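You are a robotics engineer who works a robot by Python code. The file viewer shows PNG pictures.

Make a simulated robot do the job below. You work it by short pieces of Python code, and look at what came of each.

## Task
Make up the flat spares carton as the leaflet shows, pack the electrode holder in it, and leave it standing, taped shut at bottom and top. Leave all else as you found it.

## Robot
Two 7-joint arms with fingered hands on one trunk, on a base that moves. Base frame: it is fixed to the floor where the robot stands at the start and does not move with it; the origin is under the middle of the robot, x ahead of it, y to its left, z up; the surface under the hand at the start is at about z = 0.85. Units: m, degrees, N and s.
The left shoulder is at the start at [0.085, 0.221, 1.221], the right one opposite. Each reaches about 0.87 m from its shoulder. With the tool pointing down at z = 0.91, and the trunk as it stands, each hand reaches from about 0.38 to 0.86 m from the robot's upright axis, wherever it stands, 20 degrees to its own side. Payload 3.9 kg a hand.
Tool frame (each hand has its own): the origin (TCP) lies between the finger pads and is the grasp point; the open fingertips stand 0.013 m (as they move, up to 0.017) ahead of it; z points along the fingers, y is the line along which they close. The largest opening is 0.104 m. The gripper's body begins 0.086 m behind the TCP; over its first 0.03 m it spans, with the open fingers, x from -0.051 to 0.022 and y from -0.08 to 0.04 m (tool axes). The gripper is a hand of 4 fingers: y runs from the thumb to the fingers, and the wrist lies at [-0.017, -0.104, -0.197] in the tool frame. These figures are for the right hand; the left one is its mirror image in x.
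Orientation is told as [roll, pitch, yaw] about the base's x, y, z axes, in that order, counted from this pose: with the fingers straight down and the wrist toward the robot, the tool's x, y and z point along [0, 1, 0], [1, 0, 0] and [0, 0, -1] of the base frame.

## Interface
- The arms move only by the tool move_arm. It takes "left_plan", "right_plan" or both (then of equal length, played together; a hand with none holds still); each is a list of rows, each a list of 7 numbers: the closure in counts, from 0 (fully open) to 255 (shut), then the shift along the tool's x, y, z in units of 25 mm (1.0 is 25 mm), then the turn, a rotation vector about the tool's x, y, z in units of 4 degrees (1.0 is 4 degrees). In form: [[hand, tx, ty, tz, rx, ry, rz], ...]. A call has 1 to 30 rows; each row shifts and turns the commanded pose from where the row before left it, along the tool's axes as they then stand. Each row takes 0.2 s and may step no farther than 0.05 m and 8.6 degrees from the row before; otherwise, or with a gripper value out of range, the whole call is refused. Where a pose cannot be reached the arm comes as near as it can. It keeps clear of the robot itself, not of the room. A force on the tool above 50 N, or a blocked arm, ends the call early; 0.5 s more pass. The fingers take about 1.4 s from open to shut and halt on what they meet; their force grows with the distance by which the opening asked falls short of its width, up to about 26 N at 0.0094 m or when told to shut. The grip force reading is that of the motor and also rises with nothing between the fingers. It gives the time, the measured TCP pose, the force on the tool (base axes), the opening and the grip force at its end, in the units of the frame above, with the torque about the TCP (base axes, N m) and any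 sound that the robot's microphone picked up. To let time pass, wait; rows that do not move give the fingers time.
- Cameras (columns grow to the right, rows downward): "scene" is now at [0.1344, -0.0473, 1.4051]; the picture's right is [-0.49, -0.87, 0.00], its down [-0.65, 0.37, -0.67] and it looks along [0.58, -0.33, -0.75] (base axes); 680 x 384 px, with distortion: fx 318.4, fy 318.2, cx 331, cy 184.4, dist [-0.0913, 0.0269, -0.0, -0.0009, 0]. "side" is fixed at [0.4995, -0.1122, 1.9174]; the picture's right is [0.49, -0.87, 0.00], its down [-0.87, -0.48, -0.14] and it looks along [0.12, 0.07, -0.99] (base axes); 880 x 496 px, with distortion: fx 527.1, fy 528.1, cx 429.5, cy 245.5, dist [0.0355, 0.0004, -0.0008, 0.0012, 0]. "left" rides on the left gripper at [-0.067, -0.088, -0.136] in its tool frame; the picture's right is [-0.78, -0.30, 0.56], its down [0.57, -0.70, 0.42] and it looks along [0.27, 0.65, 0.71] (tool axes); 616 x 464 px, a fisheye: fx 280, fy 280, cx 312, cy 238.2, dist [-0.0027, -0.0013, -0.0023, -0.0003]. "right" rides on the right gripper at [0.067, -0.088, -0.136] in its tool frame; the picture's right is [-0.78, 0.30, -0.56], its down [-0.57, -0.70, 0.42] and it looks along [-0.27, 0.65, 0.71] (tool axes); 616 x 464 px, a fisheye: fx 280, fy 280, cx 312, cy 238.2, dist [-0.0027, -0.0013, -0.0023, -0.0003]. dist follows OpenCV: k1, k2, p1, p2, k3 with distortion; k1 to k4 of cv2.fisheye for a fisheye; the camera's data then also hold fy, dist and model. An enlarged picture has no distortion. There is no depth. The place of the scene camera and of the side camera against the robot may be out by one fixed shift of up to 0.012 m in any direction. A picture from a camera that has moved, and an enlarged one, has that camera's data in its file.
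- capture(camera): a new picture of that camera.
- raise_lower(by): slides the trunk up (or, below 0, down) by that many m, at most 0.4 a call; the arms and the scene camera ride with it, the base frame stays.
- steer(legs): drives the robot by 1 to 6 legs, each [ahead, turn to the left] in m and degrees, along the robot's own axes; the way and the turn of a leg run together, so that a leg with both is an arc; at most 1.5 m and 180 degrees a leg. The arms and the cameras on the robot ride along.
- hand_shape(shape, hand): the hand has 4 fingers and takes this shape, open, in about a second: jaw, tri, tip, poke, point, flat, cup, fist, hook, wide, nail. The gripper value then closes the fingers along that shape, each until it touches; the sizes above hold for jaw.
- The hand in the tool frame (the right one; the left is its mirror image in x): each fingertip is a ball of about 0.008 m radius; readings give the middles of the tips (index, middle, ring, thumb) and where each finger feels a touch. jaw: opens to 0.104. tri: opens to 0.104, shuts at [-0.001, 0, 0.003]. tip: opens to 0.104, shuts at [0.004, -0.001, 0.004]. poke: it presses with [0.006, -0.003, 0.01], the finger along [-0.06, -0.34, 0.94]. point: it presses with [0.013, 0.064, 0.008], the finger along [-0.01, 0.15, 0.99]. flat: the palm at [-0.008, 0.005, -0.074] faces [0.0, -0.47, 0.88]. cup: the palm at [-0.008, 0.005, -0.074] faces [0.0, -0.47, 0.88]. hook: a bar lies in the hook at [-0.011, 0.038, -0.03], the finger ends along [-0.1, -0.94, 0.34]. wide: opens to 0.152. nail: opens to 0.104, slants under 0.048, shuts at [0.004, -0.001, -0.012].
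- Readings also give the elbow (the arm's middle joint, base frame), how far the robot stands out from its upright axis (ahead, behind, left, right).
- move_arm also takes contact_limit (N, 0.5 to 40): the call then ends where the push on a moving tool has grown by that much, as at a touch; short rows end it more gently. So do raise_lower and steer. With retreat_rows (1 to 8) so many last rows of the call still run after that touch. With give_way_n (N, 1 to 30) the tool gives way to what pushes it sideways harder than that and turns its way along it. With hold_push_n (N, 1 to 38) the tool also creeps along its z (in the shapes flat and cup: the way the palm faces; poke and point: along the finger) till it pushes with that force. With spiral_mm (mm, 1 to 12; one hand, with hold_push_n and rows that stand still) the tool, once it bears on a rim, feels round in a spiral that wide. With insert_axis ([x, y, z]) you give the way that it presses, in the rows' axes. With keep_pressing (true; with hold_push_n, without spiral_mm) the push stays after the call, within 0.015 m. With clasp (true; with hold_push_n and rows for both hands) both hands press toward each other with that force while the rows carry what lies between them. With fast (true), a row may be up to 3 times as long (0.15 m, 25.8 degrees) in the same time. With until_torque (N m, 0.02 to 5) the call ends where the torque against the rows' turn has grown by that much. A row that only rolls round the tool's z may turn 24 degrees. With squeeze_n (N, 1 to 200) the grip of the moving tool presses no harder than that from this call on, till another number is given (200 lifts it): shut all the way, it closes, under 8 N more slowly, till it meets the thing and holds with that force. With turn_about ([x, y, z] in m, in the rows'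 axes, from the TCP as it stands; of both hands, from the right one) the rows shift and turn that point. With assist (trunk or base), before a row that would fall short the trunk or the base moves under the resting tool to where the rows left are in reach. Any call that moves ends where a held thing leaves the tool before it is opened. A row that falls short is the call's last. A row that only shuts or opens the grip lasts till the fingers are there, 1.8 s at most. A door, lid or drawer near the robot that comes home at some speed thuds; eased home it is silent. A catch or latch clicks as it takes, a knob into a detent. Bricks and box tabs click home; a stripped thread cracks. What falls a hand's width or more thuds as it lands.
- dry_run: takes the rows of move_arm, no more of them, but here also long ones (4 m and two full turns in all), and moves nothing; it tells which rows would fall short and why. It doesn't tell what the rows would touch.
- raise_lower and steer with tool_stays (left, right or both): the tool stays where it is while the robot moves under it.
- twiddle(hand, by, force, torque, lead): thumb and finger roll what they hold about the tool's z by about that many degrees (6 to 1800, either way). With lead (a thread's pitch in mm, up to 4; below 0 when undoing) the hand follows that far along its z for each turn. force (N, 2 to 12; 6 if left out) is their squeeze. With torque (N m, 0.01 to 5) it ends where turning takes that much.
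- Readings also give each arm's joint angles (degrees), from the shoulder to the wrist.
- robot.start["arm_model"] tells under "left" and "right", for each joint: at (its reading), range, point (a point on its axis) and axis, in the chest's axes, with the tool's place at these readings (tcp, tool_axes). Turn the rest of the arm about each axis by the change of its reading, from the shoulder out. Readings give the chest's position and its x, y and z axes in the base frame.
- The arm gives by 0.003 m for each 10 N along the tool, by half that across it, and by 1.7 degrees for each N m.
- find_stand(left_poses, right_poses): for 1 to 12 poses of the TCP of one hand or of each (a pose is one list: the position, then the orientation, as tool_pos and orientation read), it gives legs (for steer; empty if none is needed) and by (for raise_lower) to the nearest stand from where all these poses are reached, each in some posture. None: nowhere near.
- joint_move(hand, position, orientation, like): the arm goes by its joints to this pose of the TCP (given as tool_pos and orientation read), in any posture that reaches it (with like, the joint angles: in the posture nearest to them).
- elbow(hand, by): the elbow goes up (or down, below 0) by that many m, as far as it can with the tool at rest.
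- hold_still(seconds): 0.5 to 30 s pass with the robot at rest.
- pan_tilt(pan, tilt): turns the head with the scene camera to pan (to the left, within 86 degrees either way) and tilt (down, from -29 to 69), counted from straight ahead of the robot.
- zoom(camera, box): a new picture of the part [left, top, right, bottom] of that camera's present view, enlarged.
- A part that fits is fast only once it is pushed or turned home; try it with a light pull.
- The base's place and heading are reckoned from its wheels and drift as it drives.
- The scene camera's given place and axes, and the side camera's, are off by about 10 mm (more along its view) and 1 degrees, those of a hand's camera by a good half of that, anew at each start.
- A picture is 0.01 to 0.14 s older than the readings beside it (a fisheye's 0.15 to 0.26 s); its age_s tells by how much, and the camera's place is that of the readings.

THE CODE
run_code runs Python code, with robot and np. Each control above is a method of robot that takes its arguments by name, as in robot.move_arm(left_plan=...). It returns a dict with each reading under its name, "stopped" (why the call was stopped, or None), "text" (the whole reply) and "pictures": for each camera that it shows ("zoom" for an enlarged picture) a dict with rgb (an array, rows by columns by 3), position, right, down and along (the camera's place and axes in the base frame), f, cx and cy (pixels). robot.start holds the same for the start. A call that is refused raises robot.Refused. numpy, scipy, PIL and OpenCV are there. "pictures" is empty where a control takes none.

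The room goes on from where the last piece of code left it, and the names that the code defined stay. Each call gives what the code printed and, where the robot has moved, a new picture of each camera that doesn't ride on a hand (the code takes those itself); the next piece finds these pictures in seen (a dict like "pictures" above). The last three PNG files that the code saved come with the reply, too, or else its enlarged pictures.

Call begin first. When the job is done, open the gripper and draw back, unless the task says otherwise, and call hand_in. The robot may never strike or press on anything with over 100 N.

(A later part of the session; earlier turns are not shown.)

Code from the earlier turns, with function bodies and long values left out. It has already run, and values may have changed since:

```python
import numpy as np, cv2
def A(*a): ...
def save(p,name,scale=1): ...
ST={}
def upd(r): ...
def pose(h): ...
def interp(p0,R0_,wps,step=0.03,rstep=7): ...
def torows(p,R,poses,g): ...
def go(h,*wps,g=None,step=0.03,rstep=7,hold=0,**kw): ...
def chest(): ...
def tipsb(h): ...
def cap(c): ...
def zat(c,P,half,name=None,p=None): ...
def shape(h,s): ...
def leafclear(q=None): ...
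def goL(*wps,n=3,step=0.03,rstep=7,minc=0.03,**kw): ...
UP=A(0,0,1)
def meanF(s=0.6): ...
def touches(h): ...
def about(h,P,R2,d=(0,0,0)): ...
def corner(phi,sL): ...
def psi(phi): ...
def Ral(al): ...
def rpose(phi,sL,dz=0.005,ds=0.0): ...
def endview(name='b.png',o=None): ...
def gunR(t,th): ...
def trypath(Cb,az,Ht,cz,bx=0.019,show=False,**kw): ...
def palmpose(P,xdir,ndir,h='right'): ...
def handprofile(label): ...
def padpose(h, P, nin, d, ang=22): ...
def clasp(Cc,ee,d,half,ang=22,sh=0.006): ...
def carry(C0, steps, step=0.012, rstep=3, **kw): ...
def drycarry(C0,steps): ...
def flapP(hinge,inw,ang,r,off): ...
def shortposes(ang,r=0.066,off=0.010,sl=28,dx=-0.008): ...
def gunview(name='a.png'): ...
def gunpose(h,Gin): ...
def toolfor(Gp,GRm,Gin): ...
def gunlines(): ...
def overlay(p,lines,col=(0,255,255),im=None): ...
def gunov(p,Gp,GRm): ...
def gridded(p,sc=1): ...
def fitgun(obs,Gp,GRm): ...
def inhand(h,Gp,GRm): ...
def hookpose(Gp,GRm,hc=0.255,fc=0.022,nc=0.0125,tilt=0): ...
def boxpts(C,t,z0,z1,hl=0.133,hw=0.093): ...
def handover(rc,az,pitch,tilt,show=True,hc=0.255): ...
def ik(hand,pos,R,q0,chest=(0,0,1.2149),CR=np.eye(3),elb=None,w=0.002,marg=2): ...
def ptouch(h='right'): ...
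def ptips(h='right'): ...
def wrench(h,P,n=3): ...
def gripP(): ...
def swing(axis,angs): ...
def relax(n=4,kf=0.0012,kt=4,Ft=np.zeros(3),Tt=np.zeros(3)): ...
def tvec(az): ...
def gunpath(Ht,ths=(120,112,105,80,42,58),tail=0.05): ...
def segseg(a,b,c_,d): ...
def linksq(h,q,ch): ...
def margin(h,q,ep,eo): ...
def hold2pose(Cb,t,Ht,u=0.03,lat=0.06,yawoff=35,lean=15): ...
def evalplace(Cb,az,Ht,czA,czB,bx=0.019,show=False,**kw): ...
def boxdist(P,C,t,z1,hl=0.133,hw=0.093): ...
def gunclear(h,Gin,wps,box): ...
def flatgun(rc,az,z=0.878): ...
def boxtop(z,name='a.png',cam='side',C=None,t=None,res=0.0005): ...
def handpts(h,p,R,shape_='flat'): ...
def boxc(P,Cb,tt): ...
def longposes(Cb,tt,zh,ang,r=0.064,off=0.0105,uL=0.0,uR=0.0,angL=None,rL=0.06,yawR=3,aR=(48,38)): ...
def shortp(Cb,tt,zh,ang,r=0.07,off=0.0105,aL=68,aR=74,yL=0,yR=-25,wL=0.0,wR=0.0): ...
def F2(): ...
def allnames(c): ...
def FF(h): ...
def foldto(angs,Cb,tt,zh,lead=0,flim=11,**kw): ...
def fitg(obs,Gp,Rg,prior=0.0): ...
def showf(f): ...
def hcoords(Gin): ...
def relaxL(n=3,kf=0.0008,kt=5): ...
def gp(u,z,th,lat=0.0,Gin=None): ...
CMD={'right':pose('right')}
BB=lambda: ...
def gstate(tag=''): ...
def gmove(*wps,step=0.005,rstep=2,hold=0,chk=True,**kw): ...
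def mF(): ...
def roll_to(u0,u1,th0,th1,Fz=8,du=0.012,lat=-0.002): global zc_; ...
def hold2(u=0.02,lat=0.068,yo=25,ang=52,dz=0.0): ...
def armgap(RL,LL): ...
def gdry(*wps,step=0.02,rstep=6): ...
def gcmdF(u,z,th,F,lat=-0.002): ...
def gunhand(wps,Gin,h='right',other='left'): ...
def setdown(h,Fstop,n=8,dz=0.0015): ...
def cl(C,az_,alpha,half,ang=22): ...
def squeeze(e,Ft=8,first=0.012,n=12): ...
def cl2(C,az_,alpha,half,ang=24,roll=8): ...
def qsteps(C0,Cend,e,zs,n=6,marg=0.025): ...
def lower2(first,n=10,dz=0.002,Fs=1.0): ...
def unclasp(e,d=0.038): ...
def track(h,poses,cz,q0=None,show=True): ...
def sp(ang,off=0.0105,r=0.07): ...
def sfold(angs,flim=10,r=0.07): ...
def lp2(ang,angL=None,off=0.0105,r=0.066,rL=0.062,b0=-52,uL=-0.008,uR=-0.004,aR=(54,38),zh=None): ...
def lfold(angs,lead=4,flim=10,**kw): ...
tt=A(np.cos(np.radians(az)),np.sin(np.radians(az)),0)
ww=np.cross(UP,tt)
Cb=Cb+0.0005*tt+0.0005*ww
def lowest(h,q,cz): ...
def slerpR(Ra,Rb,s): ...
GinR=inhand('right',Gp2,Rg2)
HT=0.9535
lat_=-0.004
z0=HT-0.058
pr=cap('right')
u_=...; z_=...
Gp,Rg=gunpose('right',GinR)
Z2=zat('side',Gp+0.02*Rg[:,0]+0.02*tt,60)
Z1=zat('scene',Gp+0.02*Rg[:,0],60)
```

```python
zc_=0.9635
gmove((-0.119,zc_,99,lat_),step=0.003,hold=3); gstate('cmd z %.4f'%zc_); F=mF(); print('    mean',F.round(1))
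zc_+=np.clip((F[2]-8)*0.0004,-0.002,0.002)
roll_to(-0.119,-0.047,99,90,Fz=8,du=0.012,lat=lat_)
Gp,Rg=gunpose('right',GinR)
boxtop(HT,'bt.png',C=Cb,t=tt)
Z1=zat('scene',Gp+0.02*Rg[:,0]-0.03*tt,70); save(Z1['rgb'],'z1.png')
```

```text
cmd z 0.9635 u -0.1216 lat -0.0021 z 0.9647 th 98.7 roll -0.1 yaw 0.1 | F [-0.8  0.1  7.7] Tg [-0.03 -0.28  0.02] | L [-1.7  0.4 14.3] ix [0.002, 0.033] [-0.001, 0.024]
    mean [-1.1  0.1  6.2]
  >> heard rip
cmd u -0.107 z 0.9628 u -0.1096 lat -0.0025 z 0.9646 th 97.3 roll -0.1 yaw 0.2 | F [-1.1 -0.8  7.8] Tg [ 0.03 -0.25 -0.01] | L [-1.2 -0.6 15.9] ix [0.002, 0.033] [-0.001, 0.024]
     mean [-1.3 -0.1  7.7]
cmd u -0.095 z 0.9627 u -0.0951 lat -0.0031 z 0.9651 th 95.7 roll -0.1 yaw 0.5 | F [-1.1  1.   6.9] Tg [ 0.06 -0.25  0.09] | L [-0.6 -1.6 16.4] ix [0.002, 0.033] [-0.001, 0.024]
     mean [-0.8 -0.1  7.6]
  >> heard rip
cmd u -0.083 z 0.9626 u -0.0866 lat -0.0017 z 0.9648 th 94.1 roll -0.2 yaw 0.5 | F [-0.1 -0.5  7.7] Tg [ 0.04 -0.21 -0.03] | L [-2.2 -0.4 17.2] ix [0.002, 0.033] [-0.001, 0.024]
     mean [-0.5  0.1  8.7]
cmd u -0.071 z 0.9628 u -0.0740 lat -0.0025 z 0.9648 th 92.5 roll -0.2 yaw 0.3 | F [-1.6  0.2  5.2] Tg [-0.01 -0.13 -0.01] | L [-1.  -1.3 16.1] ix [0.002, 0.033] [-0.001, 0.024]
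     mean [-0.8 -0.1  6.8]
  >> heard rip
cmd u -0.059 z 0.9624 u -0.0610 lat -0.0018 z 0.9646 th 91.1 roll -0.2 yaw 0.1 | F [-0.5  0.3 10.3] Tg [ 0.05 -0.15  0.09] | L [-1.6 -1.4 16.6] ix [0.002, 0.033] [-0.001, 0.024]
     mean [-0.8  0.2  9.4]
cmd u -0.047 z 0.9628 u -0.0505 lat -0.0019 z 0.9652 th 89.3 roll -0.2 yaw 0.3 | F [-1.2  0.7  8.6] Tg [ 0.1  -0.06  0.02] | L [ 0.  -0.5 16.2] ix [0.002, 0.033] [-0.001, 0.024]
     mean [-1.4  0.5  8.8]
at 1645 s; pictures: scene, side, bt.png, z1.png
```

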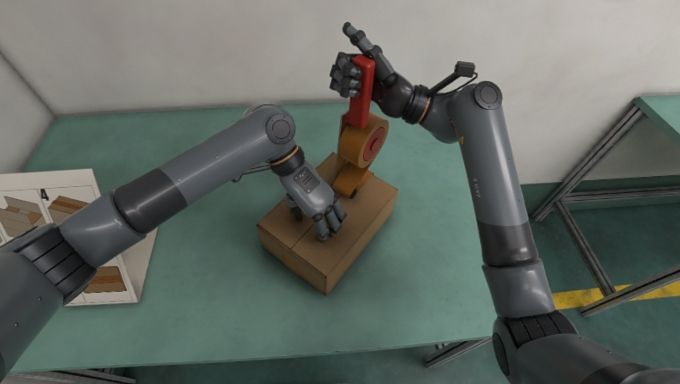

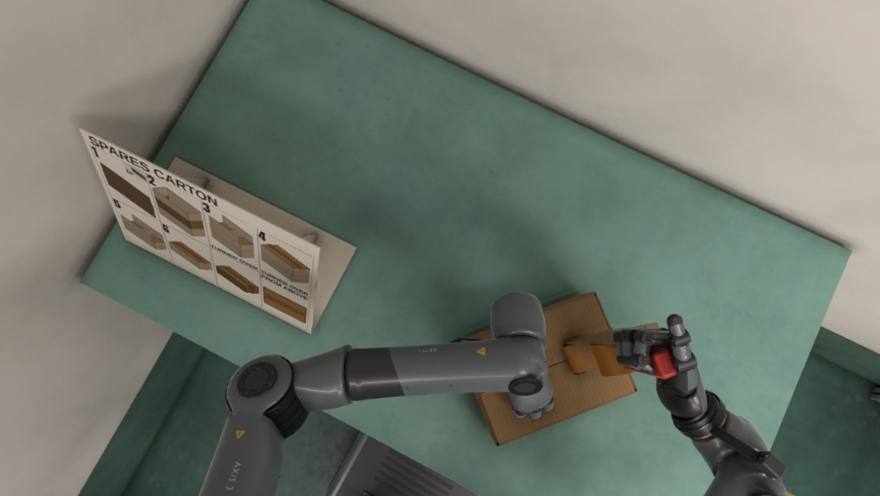

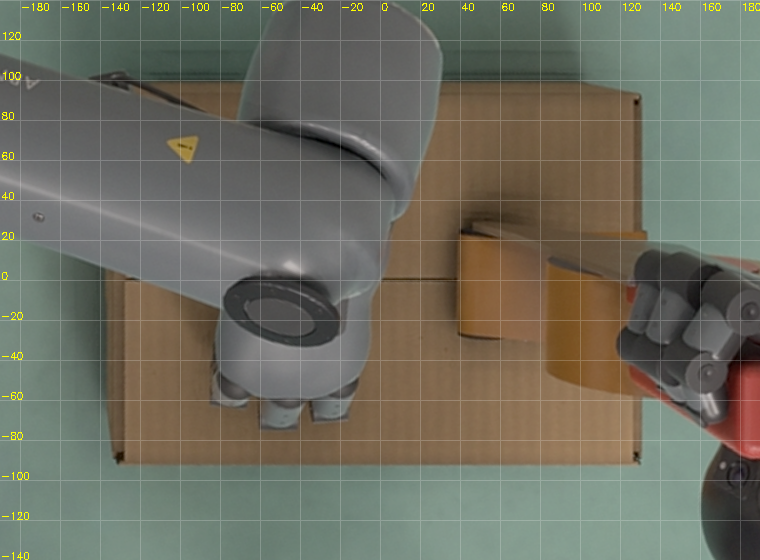

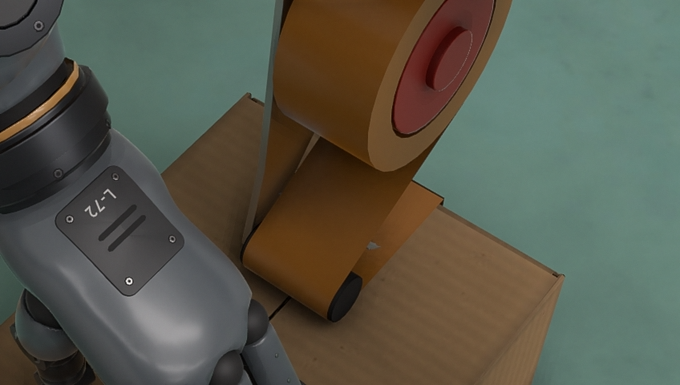

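```python
H2=hold2(u=0.02,lat=0.07,yo=10,ang=48)
pl_,Rl_=pose('left')
wps=[(pl_+0.045*UP+0.01*tt,Rl_),(H2[0]+0.06*UP-0.01*ww+0.01*tt,H2[1])]
track('left',interp(pl_,Rl_,wps+[H2],0.03,8),chest()[0][2])
goL(wps[0],step=0.01,minc=0.05); gstate()
goL(wps[1],step=0.02,minc=0.05); gstate()
shape('left','flat')
print(boxc(tipsb('left'),Cb,tt).round(3))
boxtop(HT,'bt.png',C=Cb,t=tt)
```

```text
left 1.3496 [(43, np.float64(0.13)), (41, np.float64(0.13)), (42, np.float64(0.13)), (42, np.float64(0.14)), (41, np.float64(0.14)), (41, np.float64(0.14)), (40, np.float64(0.14)), (40, np.float64(0.15)), (40, np.float64(0.15)), (41, np.float64(0.14)), (42, np.float64(0.13)), (42, np.float64(0.12))] [ 56.  43. -66. 100. 104. -72. -72.] [ 65.  44. -73.  83.  95. -73. -73.]
t=1647.8 stopped=None
 left p=[0.4671, -0.2917, 1.0109] o=[0.5, -0.4, -129.5] F=[0.5, 0.1, -0.3] T=[0.01, 0.01, 0.02] gap=0.0469 gf=0.2 q=[40.8, 34.2, -44.9, 102.8, 89.4, -89.3, -67.9] elb=[0.2974, 0.0341, 1.1769]
  | right_touch: [[0.0091, -0.0073, -0.0478], [-0.0103, -0.0066, -0.0538], [-0.0297, -0.0048, -0.058], [0.0223, -0.0108, -0.071]]
clear [np.float64(0.148), np.float64(0.128), np.float64(0.249), np.float64(0.232)]
 u -0.0527 lat -0.0021 z 0.9647 th 89.3 roll -0.3 yaw 0.3 | F [-0.7 -0.4  9.5] Tg [ 0.15 -0.12  0.02] | L [-0.3 -0.4 -0.3] ix [0.002, 0.033] [-0.001, 0.024]
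t=1651.8 stopped=None
 left p=[0.5976, -0.1614, 1.0414] o=[-0.2, 20.1, -119.4] F=[0.0, -0.1, 0.6] T=[-0.01, 0.0, 0.04] gap=0.0469 gf=0.0 q=[51.7, 40.2, -45.2, 88.3, 80.1, -94.0, -70.9] elb=[0.3298, 0.0469, 1.2364]
  | right_touch: [[0.0082, -0.0068, -0.0479], [-0.0101, -0.0053, -0.0534], [-0.0288, -0.005, -0.058], [0.0228, -0.0099, -0.0709]]
clear [np.float64(0.148), np.float64(0.112), np.float64(0.213), np.float64(0.172)]
 u -0.0525 lat -0.0021 z 0.9646 th 89.3 roll -0.3 yaw 0.3 | F [-1.6  0.4 10.3] Tg [ 0.12 -0.19 -0.02] | L [-0.1  0.1  0.6] ix [0.002, 0.033] [-0.001, 0.024]
[[ 0.059 -0.088  1.028]
 [ 0.03  -0.086  1.02 ]
 [ 0.005 -0.095  1.028]
 [ 0.092 -0.11   1.065]]
at 1653 s; pictures: scene, side, bt.png
```

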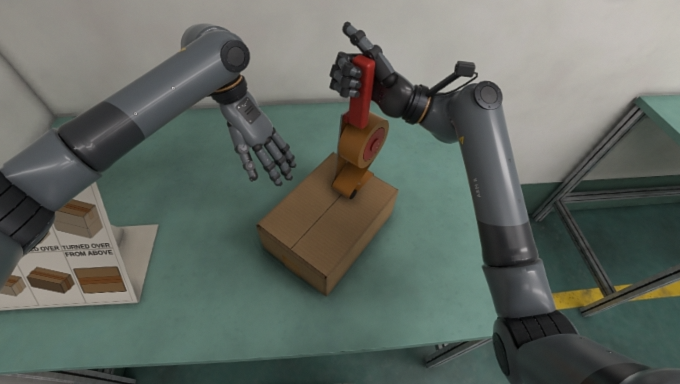

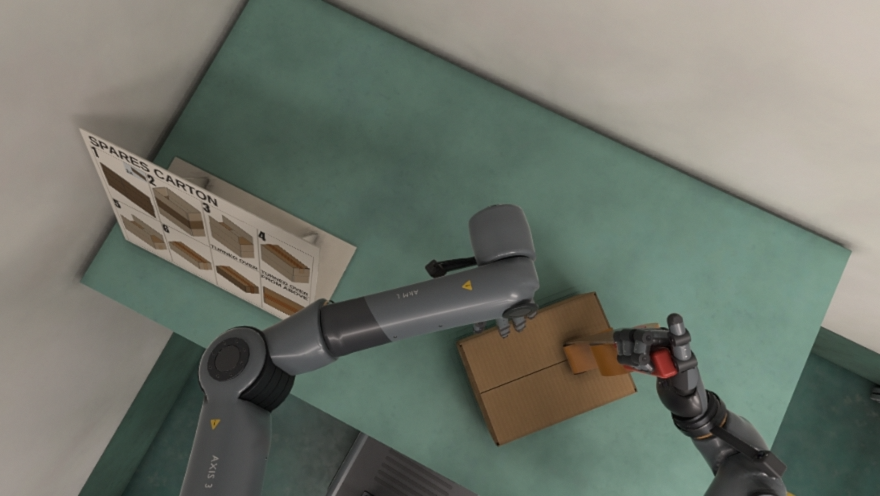

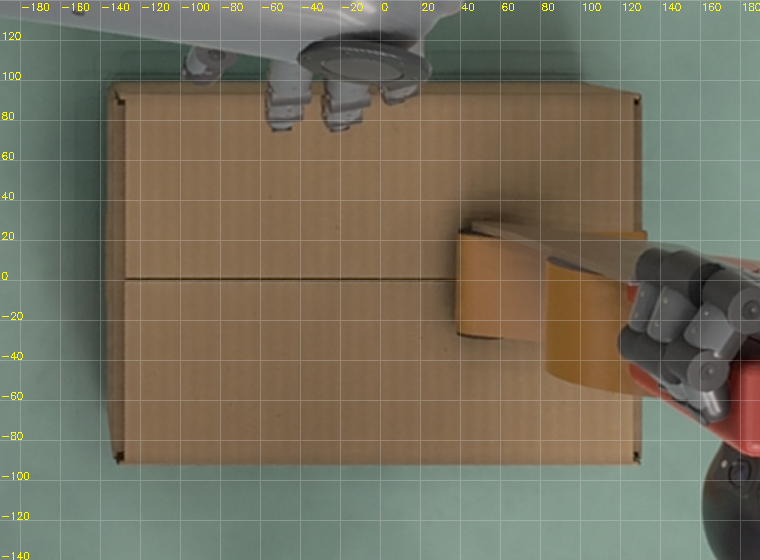

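```python
go('left',(H2[0]+0.012*UP,H2[1]),step=0.015,quiet=True)
r=go('left',(H2[0]-0.004*UP,H2[1]),step=0.003,contact_limit=5)
r=upd(robot.move_arm(left_plan=[[0,0,0,0,0,0,0]]*8,hold_push_n=13,keep_pressing=True)) if False else None
for k in range(5):
    upd(robot.hold_still(seconds=0.5)); FL=BB()@np.array(ST['left_mean force']); print(FL.round(1),boxc(tipsb('left'),Cb,tt)[:3].round(4).tolist())
    if FL[2]>11: break
    p_,R_=pose('left'); go('left',(p_-(0.0015+FL[2]*0.0004)*UP,R_),step=0.004,quiet=True)
gstate()
rest=[(0.0,zc_,82),(0.04,zc_,72),(0.085,zc_,60),(0.125,zc_,48),(0.145,HT+0.005,32),(0.145,HT-0.01,16),(0.135,HT-0.06,16),(0.145,HT-0.06,35),(0.145,HT-0.06,54)]
gdry(*[s+(lat_,) for s in rest])
```

```text
t=1655.7 stopped=None
 left p=[0.5973, -0.1744, 0.9789] o=[0.1, 19.6, -119.3] F=[-0.1, -0.3, 1.3] T=[-0.1, 0.05, 0.02] gap=0.0957 gf=0.1 q=[48.9, 36.0, -48.8, 82.7, 76.0, -87.7, -74.1] elb=[0.3268, 0.0305, 1.2145]
  | left_touch: [-, [0.0117, 0.1079, -0.013], -, -]
  | right_touch: [[0.0091, -0.0074, -0.0481], [-0.0104, -0.0054, -0.0528], [-0.0289, -0.0051, -0.0585], [0.0226, -0.0097, -0.0709]]
[-0.6 -0.1  1.3] [[0.0501, -0.0727, 0.9702], [0.0215, -0.0692, 0.9614], [-0.0045, -0.0807, 0.9694]]
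[ 0.7 -0.4  2.9] [[0.0502, -0.0728, 0.9686], [0.0216, -0.0693, 0.9608], [-0.0044, -0.0806, 0.968]]
[ 0.2 -1.8  6. ] [[0.0494, -0.0717, 0.9684], [0.0204, -0.068, 0.9614], [-0.0053, -0.0797, 0.9679]]
[ 0.7 -3.3 10.6] [[0.0497, -0.0734, 0.9669], [0.0213, -0.0691, 0.9607], [-0.0049, -0.0815, 0.9667]]
[ 1.8 -6.3 16.6] [[0.0507, -0.0728, 0.966], [0.0215, -0.0674, 0.9598], [-0.0039, -0.0808, 0.9662]]
 u -0.0510 lat -0.0023 z 0.9654 th 89.2 roll -0.2 yaw 0.3 | F [-1.6  0.4  9.2] Tg [ 0.07 -0.06  0.01] | L [ 2.5 -6.2 17. ] ix [0.002, 0.033] [-0.001, 0.024]
right hand would fall short: row 6, 7, 8 (row 6: the arm would meet the robot's body; short by 0.085 m and 14.0 degrees; another posture of the arm reaches the last pose; with assist the robot looks for a place from which the rows are in reach)
right fingertips at the last pose, as now bent (base frame): [[0.302, -0.15, 1.128], [0.311, -0.156, 1.113], [0.32, -0.162, 1.097], [0.335, -0.117, 1.182]]
at 1661 s; pictures: scene, side
```

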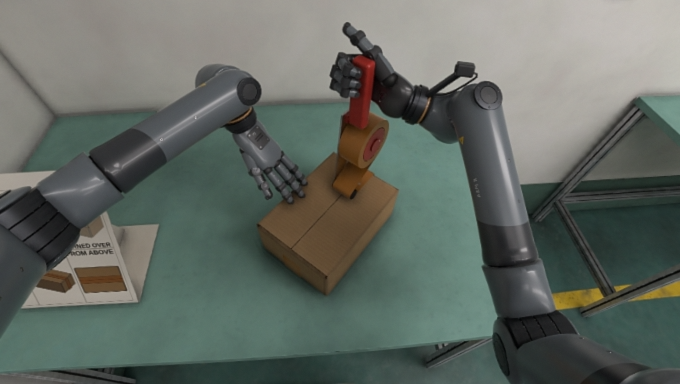

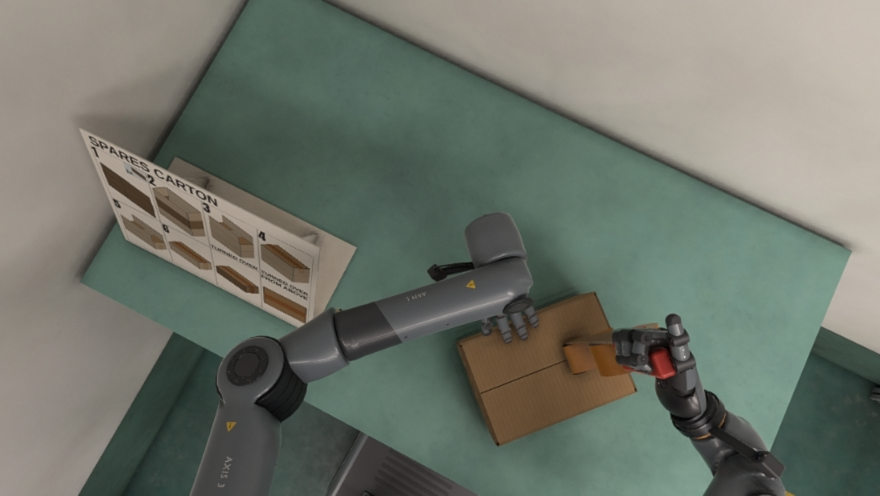

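```python
def gd(ws):
    rows=torows(*CMD['right'],[gp(*(s+(lat_,))) for s in ws],255)
    print(robot.dry_run(right_plan=rows)['text'].split('\n')[0][:420])
for th in (16,22,28):
    gd(rest[:5]+[(0.145,HT-0.01,th)]); gd(rest[:5]+[(0.145,HT-0.01,th),(0.135,HT-0.06,th)])
    p_,R_=gp(0.135,HT-0.06,th,lat_); print(th,'wrist',(p_+R_@A(-0.017,-0.104,-0.197)).round(3),'cam',(p_+R_@A(0.067,-0.088,-0.136)).round(3))
print(ST['trunk travel left (down, up)'])
```

```text
right hand would fall short: row 6 (row 6: the arm would meet the robot's body; short by 0.085 m and 14.0 degrees; another posture of the arm reaches the last pose; with assist the robot looks for a place from which the rows are in reach)
right hand would fall short: row 6, 7 (row 6: the arm would meet the robot's body; short by 0.085 m and 14.0 degrees; another posture of the arm reaches the last pose; with assist the robot looks for a place from which the rows are in reach)
16 wrist [ 0.196 -0.252  1.045] cam [ 0.138 -0.165  1.051]
right hand would fall short: row 6 (row 6: the arm would meet the robot's body; short by 0.055 m and 9.0 degrees; another posture of the arm reaches the last pose; with assist the robot looks for a place from which the rows are in reach)
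right hand would fall short: row 6, 7 (row 6: the arm would meet the robot's body; short by 0.055 m and 9.0 degrees; another posture of the arm reaches the last pose; with assist the robot looks for a place from which the rows are in reach)
22 wrist [ 0.209 -0.263  1.063] cam [ 0.151 -0.176  1.079]
right hand would fall short: row 6 (row 6: the arm would meet the robot's body; short by 0.023 m and 3.0 degrees; another posture of the arm reaches the last pose; with assist the robot looks for a place from which the rows are in reach)
right hand would fall short: row 6 (row 6: the arm would meet the robot's body; short by 0.023 m and 3.0 degrees; another posture of the arm reaches the last pose; with assist the robot looks for a place from which the rows are in reach)
28 wrist [ 0.223 -0.274  1.079] cam [ 0.168 -0.189  1.105]
[-0.802, 0.138]
at 1661 s; pictures: scene, side
```

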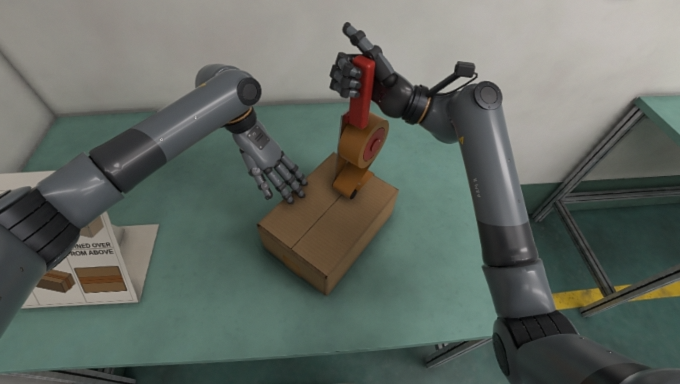

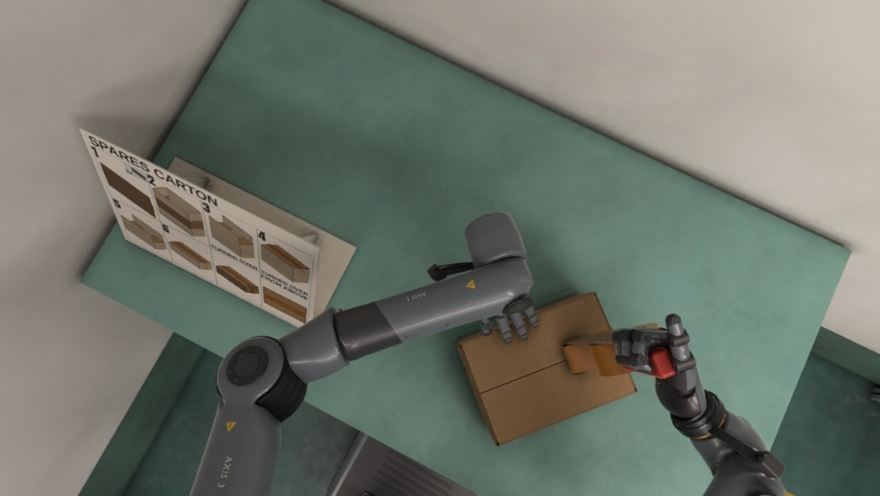

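```python
p_,R_=pose('left'); go('left',(p_-0.003*UP,R_),step=0.004,quiet=True); gstate()
for k in range(3):
    r=upd(robot.raise_lower(by=0.03,tool_stays='both')); gstate('chest %.3f %s'%(chest()[0][2],r['stopped']))
    if FF('right')[2]>14 or FF('left')[2]>25: break
print(ST['right_joint angles'],leafclear())
for th in (16,22):
    gd(rest[:5]+[(0.145,HT-0.01,th),(0.135,HT-0.06,th),(0.145,HT-0.06,35),(0.145,HT-0.06,54)])
```

```text
u -0.0509 lat -0.0017 z 0.9655 th 89.2 roll -0.2 yaw 0.3 | F [-1.5  0.1  8.3] Tg [ 0.07 -0.07  0.02] | L [ 2.7 -4.  18.1] ix [0.002, 0.033] [-0.001, 0.024]
chest 1.379 None u -0.0504 lat -0.0030 z 0.9658 th 89.3 roll -0.2 yaw 0.3 | F [-1.7 -0.1  9.1] Tg [ 0.04 -0.14 -0.02] | L [ 2.1 -4.4 20.1] ix [0.002, 0.033] [-0.001, 0.024]
chest 1.407 None u -0.0507 lat -0.0022 z 0.9656 th 89.3 roll -0.2 yaw 0.3 | F [-0.5  0.3  9.2] Tg [ 0.01 -0.13  0.01] | L [ 2.8 -2.8 19.9] ix [0.002, 0.033] [-0.001, 0.024]
chest 1.438 None u -0.0492 lat -0.0025 z 0.9647 th 89.3 roll -0.2 yaw 0.4 | F [-1.2 -1.   9.4] Tg [ 0.03 -0.15 -0.02] | L [ 1.9 -3.5 20.9] ix [0.002, 0.033] [-0.001, 0.024]
[15.4, 9.9, -0.1, 91.0, 108.6, -68.1, 22.7] [np.float64(0.189), np.float64(0.125), np.float64(0.198), np.float64(0.157)]
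every row is in reach
every row is in reach
at 1665 s; pictures: scene, side
```

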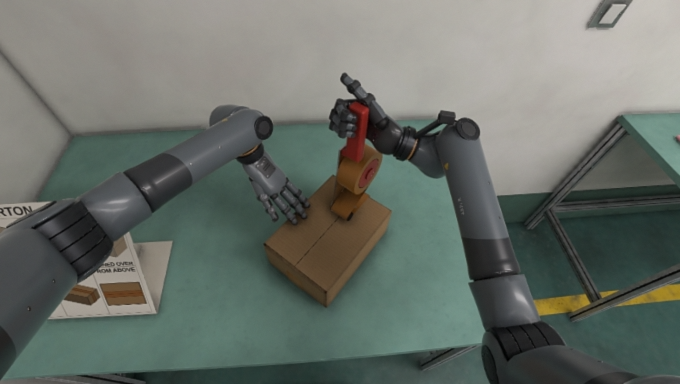

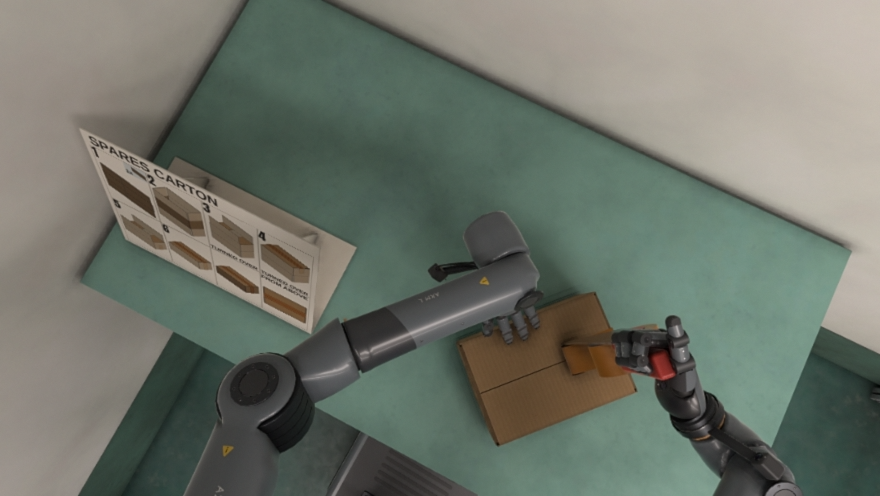

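```python
p_,R_=pose('left'); go('left',(p_+0.003*UP,R_),step=0.004,quiet=True); gstate()
print(gunhand([gp(0.04,zc_,75,lat_),gp(0.125,zc_,52,lat_)],GinR).min())
roll_to(-0.047,0.001,90,83,Fz=8,du=0.012,lat=lat_)
roll_to(0.001,0.049,83,73,Fz=7.5,du=0.012,lat=lat_)
Gp,Rg=gunpose('right',GinR)
boxtop(HT,'bt.png',C=Cb,t=tt)
```

```text
u -0.0492 lat -0.0020 z 0.9652 th 89.5 roll -0.2 yaw 0.3 | F [-1.4  0.6  8.4] Tg [-0.03 -0.2   0.04] | L [ 1.8 -2.9 16.6] ix [0.002, 0.033] [-0.001, 0.024]
0.039
  >> heard rip
cmd u -0.035 z 0.9631 u -0.0379 lat -0.0009 z 0.9657 th 87.6 roll -0.2 yaw 0.2 | F [-1.5 -0.7  7.6] Tg [ 0.08 -0.06 -0.01] | L [ 1.8 -0.9 15.9] ix [0.002, 0.033] [-0.001, 0.024]
     mean [-0.7 -0.4  8.2]
cmd u -0.023 z 0.9632 u -0.0261 lat -0.0000 z 0.9647 th 85.9 roll -0.3 yaw 0.2 | F [-1.6 -0.7  8.5] Tg [ 0.09 -0.   -0.04] | L [ 1.  -1.2 16.3] ix [0.002, 0.033] [-0.002, 0.023]
     mean [-0.5  0.1  8.8]
  >> heard rip
cmd u -0.011 z 0.9634 u -0.0171 lat -0.0025 z 0.9652 th 83.6 roll 0.1 yaw 0.4 | F [ 0.4  0.2 11.1] Tg [0.13 0.11 0.03] | L [ 1.7 -0.4 18.4] ix [0.002, 0.033] [-0.002, 0.023]
     mean [-1.   0.1 10.7]
  >> heard rip
cmd u 0.001 z 0.9642 u -0.0020 lat -0.0027 z 0.9658 th 82.5 roll -0.3 yaw 0.5 | F [-0.6 -0.6  5.1] Tg [ 0.04  0.02 -0.05] | L [ 1.4 -3.3 17.3] ix [0.002, 0.033] [-0.002, 0.023]
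     mean [-0.9  0.1  5.9]
cmd u 0.013 z 0.9636 u 0.0086 lat -0.0014 z 0.9662 th 79.7 roll -0.3 yaw 0.6 | F [-0.6 -1.1  6.4] Tg [ 0.02  0.06 -0.02] | L [ 1.   0.4 15.8] ix [0.002, 0.033] [-0.002, 0.023]
     mean [-0.9 -0.1  6.7]
  >> heard rip
cmd u 0.025 z 0.9633 u 0.0202 lat -0.0014 z 0.9649 th 76.9 roll -0.3 yaw 0.4 | F [-0.3 -0.7  8.1] Tg [ 0.14  0.13 -0.02] | L [ 1.  -1.5 17.6] ix [0.002, 0.033] [-0.002, 0.023]
     mean [-0.6 -0.1  7.2]
cmd u 0.037 z 0.9633 u 0.0326 lat -0.0018 z 0.9663 th 74.4 roll -0.2 yaw 0.3 | F [-1.1 -0.3  6.8] Tg [0.05 0.19 0.  ] | L [ 0.9 -3.7 16.4] ix [0.002, 0.033] [-0.002, 0.023]
     mean [-0.6 -0.1  7.2]
cmd u 0.049 z 0.9632 u 0.0435 lat 0.0001 z 0.9671 th 71.8 roll -0.4 yaw 0.3 | F [-1.   0.3  6.4] Tg [ 0.12  0.26 -0.01] | L [ 0.  -0.4 15.1] ix [0.002, 0.033] [-0.002, 0.023]
     mean [-0.5  0.2  7.1]
at 1682 s; pictures: scene, side, bt.png
```

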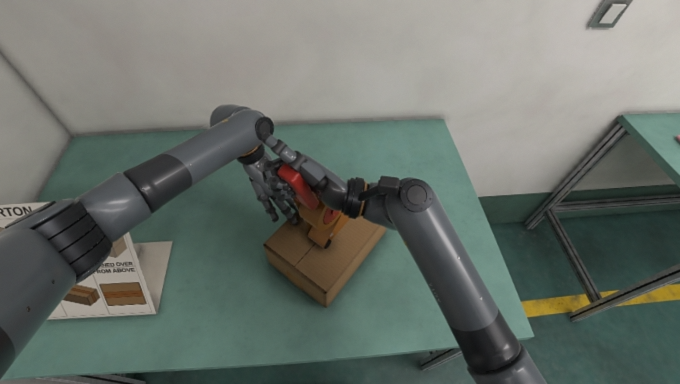

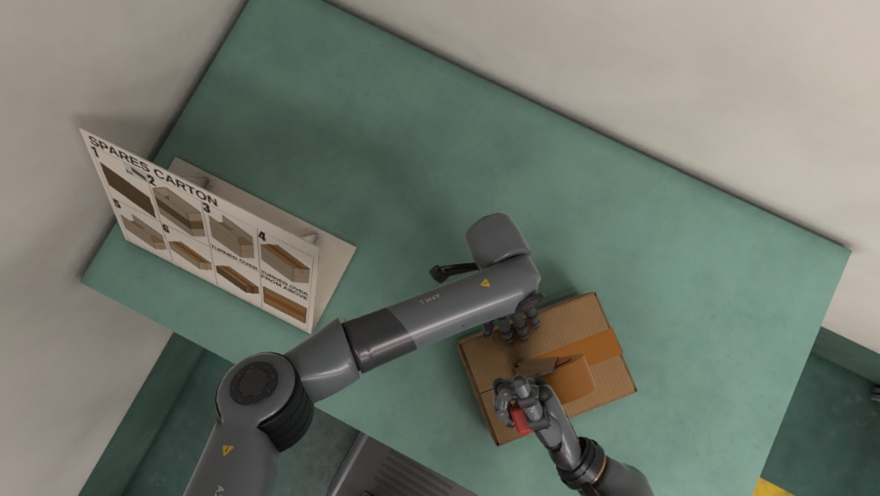

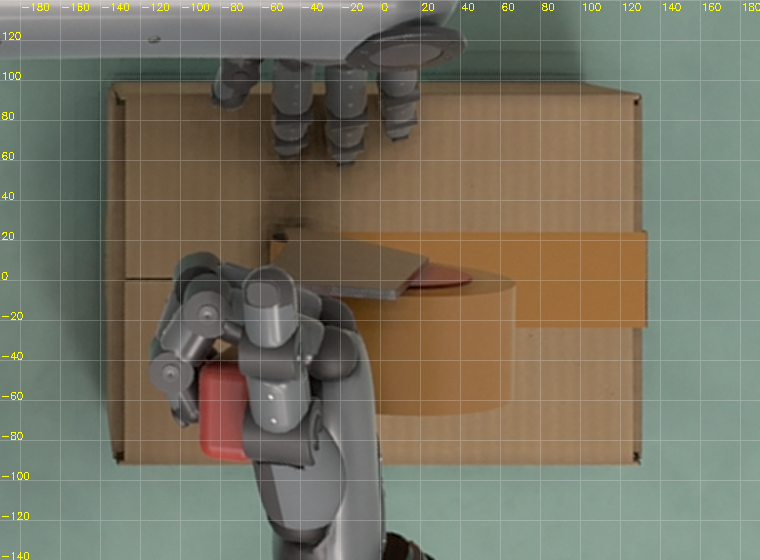

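```python
roll_to(0.049,0.089,73,63,Fz=7,du=0.010,lat=lat_)
roll_to(0.089,0.125,63,55,Fz=6.5,du=0.009,lat=lat_)
Gp,Rg=gunpose('right',GinR)
boxtop(HT,'bt.png',C=Cb,t=tt)
pl=cap('left'); save(gunov(pl,Gp,Rg),'l.png')
```

```text
>> heard rip
cmd u 0.059 z 0.9631 u 0.0527 lat -0.0000 z 0.9666 th 69.5 roll -0.4 yaw 0.4 | F [-0.8  0.4  5.6] Tg [0.08 0.24 0.01] | L [ 0.5 -0.3 15.7] ix [0.002, 0.033] [-0.002, 0.023]
     mean [-0.3  0.1  6.3]
cmd u 0.069 z 0.9629 u 0.0632 lat -0.0005 z 0.9668 th 66.9 roll -0.2 yaw 0.5 | F [0.8 0.8 6. ] Tg [0.06 0.17 0.07] | L [ 0.6 -0.6 16.5] ix [0.002, 0.033] [-0.002, 0.023]
     mean [-0.1 -0.3  6.1]
  >> heard rip
cmd u 0.079 z 0.9626 u 0.0720 lat -0.0002 z 0.9665 th 64.2 roll -0.4 yaw 0.3 | F [0.1 0.3 6.4] Tg [ 0.07  0.28 -0.03] | L [ 0.7 -0.2 15.9] ix [0.002, 0.033] [-0.002, 0.023]
     mean [-0.5  0.7  6.2]
cmd u 0.089 z 0.9624 u 0.0825 lat -0.0005 z 0.9659 th 61.9 roll -0.4 yaw 0.5 | F [-0.2  0.6  6.1] Tg [0.04 0.37 0.07] | L [ 1.8  0.8 16. ] ix [0.002, 0.033] [-0.002, 0.023]
     mean [-0.4 -0.2  6.5]
  >> heard rip
cmd u 0.098 z 0.9622 u 0.0920 lat -0.0002 z 0.9664 th 60.0 roll -0.3 yaw 0.5 | F [ 0.4 -0.   6. ] Tg [0.07 0.35 0.02] | L [ 0.9  0.9 16.3] ix [0.002, 0.033] [-0.002, 0.023]
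     mean [-0.6 -0.3  5.8]
cmd u 0.107 z 0.9620 u 0.1014 lat 0.0007 z 0.9660 th 57.6 roll -0.5 yaw 0.5 | F [-0.5  0.5  4.7] Tg [0.05 0.37 0.03] | L [ 1.   1.  15.7] ix [0.002, 0.033] [-0.002, 0.023]
     mean [-0.8  0.3  6.4]
  >> heard rip
cmd u 0.116 z 0.9620 u 0.1102 lat -0.0002 z 0.9653 th 55.9 roll -0.3 yaw 0.6 | F [0.4 0.  5.2] Tg [0.08 0.4  0.01] | L [ 1.1  0.8 16.4] ix [0.002, 0.033] [-0.002, 0.023]
     mean [-0.2 -0.1  5.6]
cmd u 0.125 z 0.9617 u 0.1177 lat -0.0001 z 0.9647 th 53.7 roll -0.4 yaw 0.2 | F [-1.1 -0.7  6.2] Tg [ 0.04  0.43 -0.01] | L [ 1.3 -0.2 15.3] ix [0.002, 0.033] [-0.002, 0.023]
     mean [-0.7 -0.2  5.9]
at 1698 s; pictures: scene, side, bt.png, l.png
```

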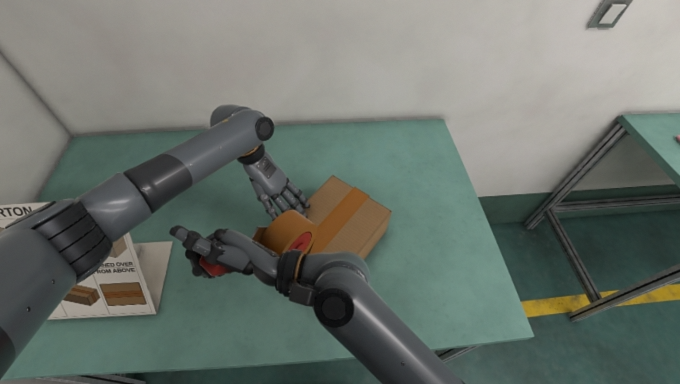

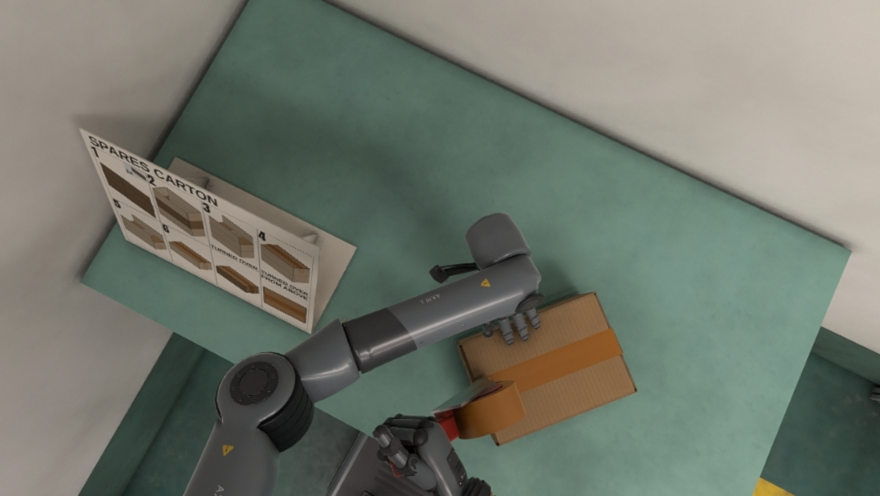

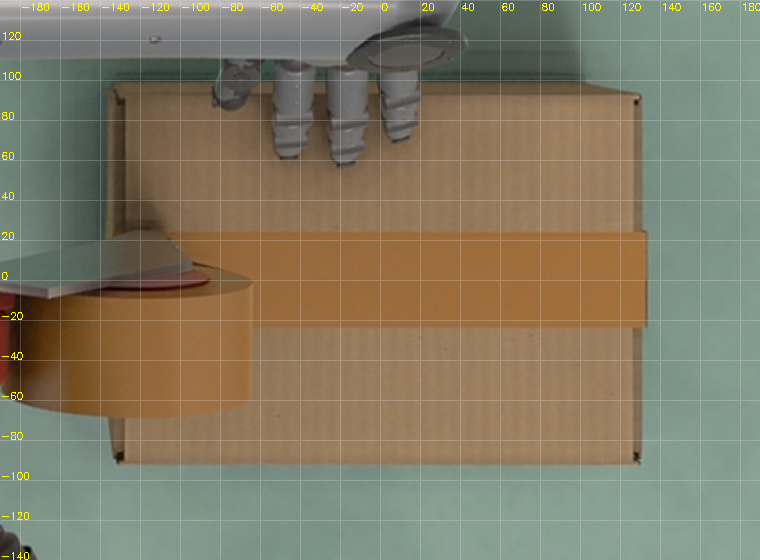

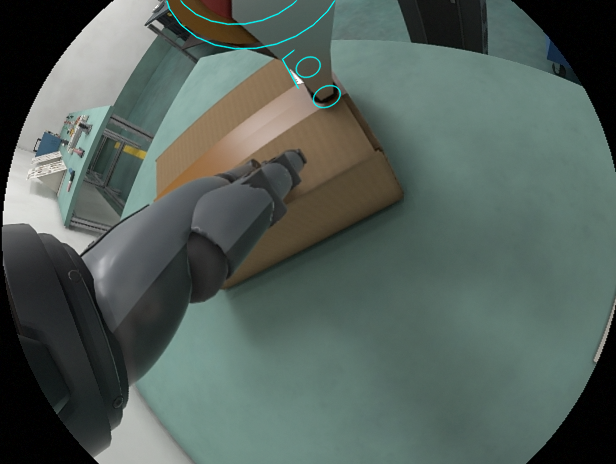

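```python
for (u_,z_,th) in ((0.134,0.962,52),(0.142,0.962,49),(0.148,0.961,45),(0.150,0.960,37),(0.150,0.958,28),(0.150,0.955,20),(0.150,0.949,16)):
    gmove((u_,z_,th,lat_),step=0.004,rstep=2,hold=3); gstate('cmd %.4f %.4f'%(u_,z_)); F=mF(); print('    mean',F.round(1))
    if abs(F[0])>6 or F[2]>9: break
Gp,Rg=gunpose('right',GinR)
pl=cap('left'); Zl=zat('left',Gp,90,p=pl); save(gunov(Zl,Gp,Rg),'l.png')
Z2=zat('side',Gp+0.02*Rg[:,0],80); save(gunov(Z2,Gp,Rg),'z2.png')
print(ST['right_joint angles'])
```

```text
cmd 0.1340 0.9620 u 0.1294 lat 0.0005 z 0.9661 th 51.0 roll -0.4 yaw 0.4 | F [ 0.4 -1.1  6. ] Tg [ 0.05  0.36 -0.01] | L [ 0.5 -0.5 15.6] ix [0.002, 0.033] [-0.002, 0.023]
    mean [ 0.  -0.2  5.8]
cmd 0.1420 0.9620 u 0.1398 lat -0.0006 z 0.9633 th 48.8 roll 0.0 yaw 0.3 | F [-0.6  0.1 -0.4] Tg [-0.08 -0.44 -0.03] | L [-0.2  1.2 16.2] ix [0.001, 0.032] [-0.001, 0.024]
    mean [-0.1  0.2  0.1]
cmd 0.1480 0.9610 u 0.1466 lat -0.0008 z 0.9618 th 44.9 roll 0.1 yaw 0.2 | F [ 0.  -0.4  0.4] Tg [-0.06 -0.5   0.  ] | L [ 0.7  1.7 16. ] ix [0.001, 0.032] [-0.001, 0.024]
    mean [-0.1 -0.  -0.1]
cmd 0.1500 0.9600 u 0.1495 lat 0.0004 z 0.9608 th 36.9 roll -0.0 yaw 0.1 | F [-0.2 -0.3 -0.8] Tg [-0.1  -0.5  -0.03] | L [ 1.1 -0.9 16.7] ix [-0.0, 0.032] [-0.002, 0.023]
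    mean [-0.1 -0.  -0.2]
cmd 0.1500 0.9580 u 0.1479 lat -0.0010 z 0.9588 th 28.0 roll -0.0 yaw 0.0 | F [ 0.8 -0.2 -0.4] Tg [-0.09 -0.55 -0.01] | L [-0.2 -0.1 15.9] ix [-0.0, 0.032] [-0.002, 0.023]
    mean [ 0.2 -0.1 -0.1]
cmd 0.1500 0.9550 u 0.1502 lat -0.0001 z 0.9553 th 20.0 roll 0.0 yaw 0.1 | F [ 0.2 -0.2 -0.3] Tg [-0.07 -0.58  0.  ] | L [ 0.5 -0.2 16. ] ix [-0.0, 0.032] [-0.002, 0.023]
    mean [ 0.3  0.2 -0.1]
cmd 0.1500 0.9490 u 0.1483 lat -0.0007 z 0.9480 th 15.9 roll 0.1 yaw 0.1 | F [ 0.3 -0.2  0.3] Tg [-0.07 -0.62 -0.02] | L [-0.1  0.4 14.8] ix [-0.0, 0.032] [-0.002, 0.023]
    mean [ 0.1 -0.   0.3]
[-23.1, 4.0, -68.8, 101.5, 10.5, -20.2, 2.9]
at 1718 s; pictures: scene, side, l.png, z2.png
```

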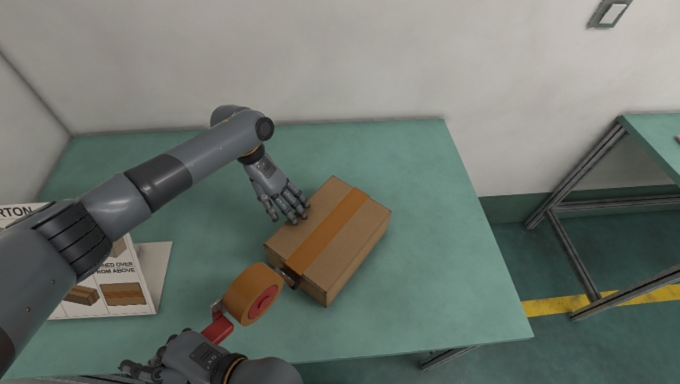

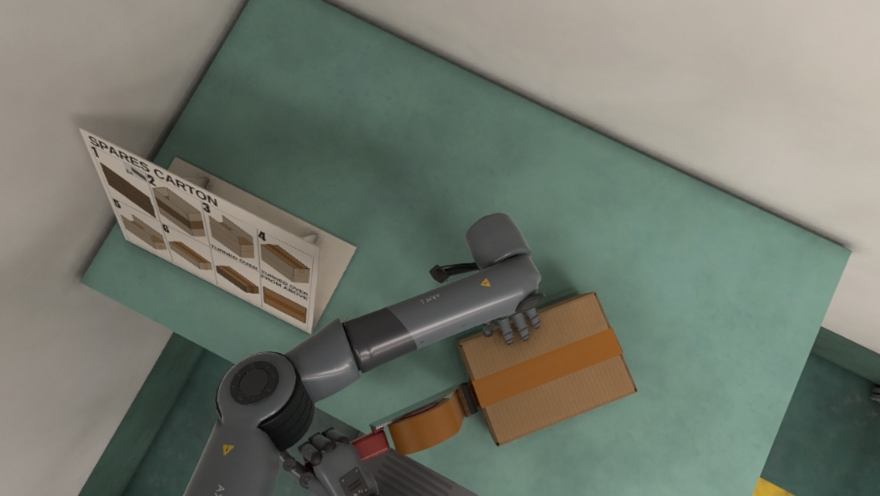

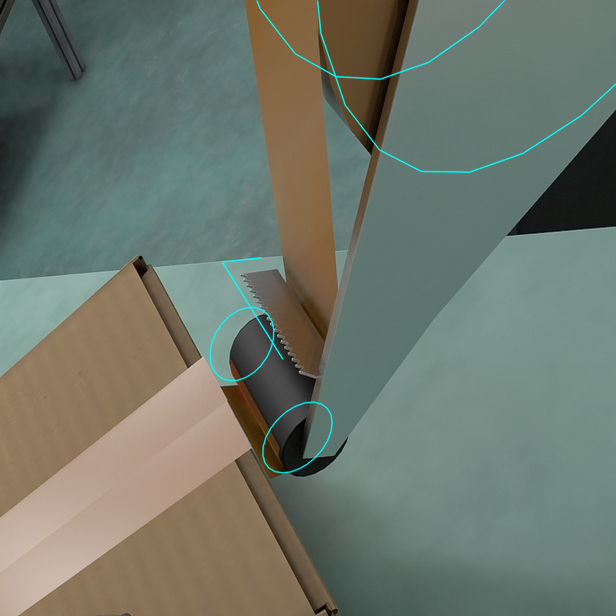

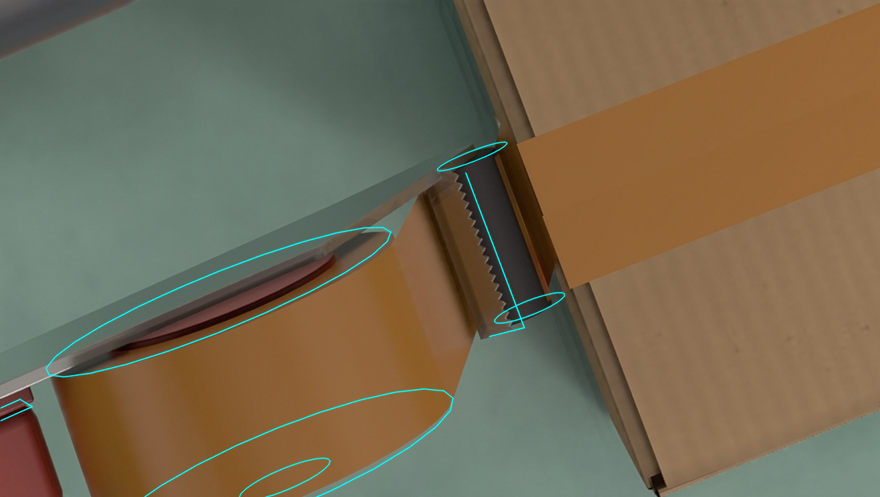

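```python
rips=0
def gm(u_,z_,th):
    global rips
    r=gmove((u_,z_,th,lat_),step=0.003,rstep=2,hold=3)
    hd=r.get('heard') or ''
    if 'rip' in str(hd): rips+=str(hd).count('rip')
    c_,F_,th_=gstate('cmd %.4f %.4f'%(u_,z_)); F=mF(); print('    mean',F.round(1),'rips',rips)
    return c_,F,hd
z_=0.949; u_=0.150
for k in range(9):
    u_-=0.004 if k<2 else 0.002
    c_,F,hd=gm(u_,z_,16)
    if F[0]>4.8: break
Gp,Rg=gunpose('right',GinR)
pl=cap('left'); Zl=zat('left',Gp,90,p=pl); save(gunov(Zl,Gp,Rg),'l.png')
Z1=zat('scene',Gp,60); save(gunov(Z1,Gp,Rg),'z1.png')
```

```text
cmd 0.1460 0.9490 u 0.1445 lat -0.0007 z 0.9494 th 15.9 roll 0.1 yaw 0.1 | F [-0.5 -0.3  0. ] Tg [-0.12 -0.57 -0.03] | L [-0.1  1.1 16. ] ix [-0.0, 0.032] [-0.002, 0.023]
    mean [-0.1 -0.1  0. ] rips 0
cmd 0.1420 0.9490 u 0.1419 lat -0.0016 z 0.9477 th 16.1 roll 0.2 yaw 0.1 | F [2.1 0.1 0.2] Tg [-0.08 -0.81 -0.  ] | L [ 0.8  0.9 16. ] ix [-0.0, 0.032] [-0.002, 0.023]
    mean [ 1.3  0.  -0.1] rips 0
cmd 0.1400 0.9490 u 0.1407 lat -0.0010 z 0.9470 th 16.3 roll 0.0 yaw 0.1 | F [ 3.5  0.4 -0.3] Tg [-0.06 -0.87 -0.02] | L [ 0.6  0.7 16.3] ix [-0.0, 0.032] [-0.002, 0.023]
    mean [ 3.4 -0.   0.5] rips 0
  >> heard rip
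cmd 0.1380 0.9490 u 0.1397 lat -0.0015 z 0.9475 th 16.4 roll 0.0 yaw 0.1 | F [ 3.8 -1.4  1.5] Tg [-0.2  -1.08 -0.08] | L [-0.4  0.3 16.2] ix [-0.0, 0.032] [-0.002, 0.024]
    mean [ 4.7 -0.   0.1] rips 1
cmd 0.1360 0.9490 u 0.1395 lat -0.0022 z 0.9444 th 16.6 roll -0.2 yaw -0.0 | F [ 6.3 -0.5  1.2] Tg [-0.13 -1.19 -0.08] | L [-0.4  0.  16.2] ix [-0.0, 0.032] [-0.002, 0.024]
    mean [ 6.  -0.   0.4] rips 1
at 1725 s; pictures: scene, side, l.png, z1.png
```

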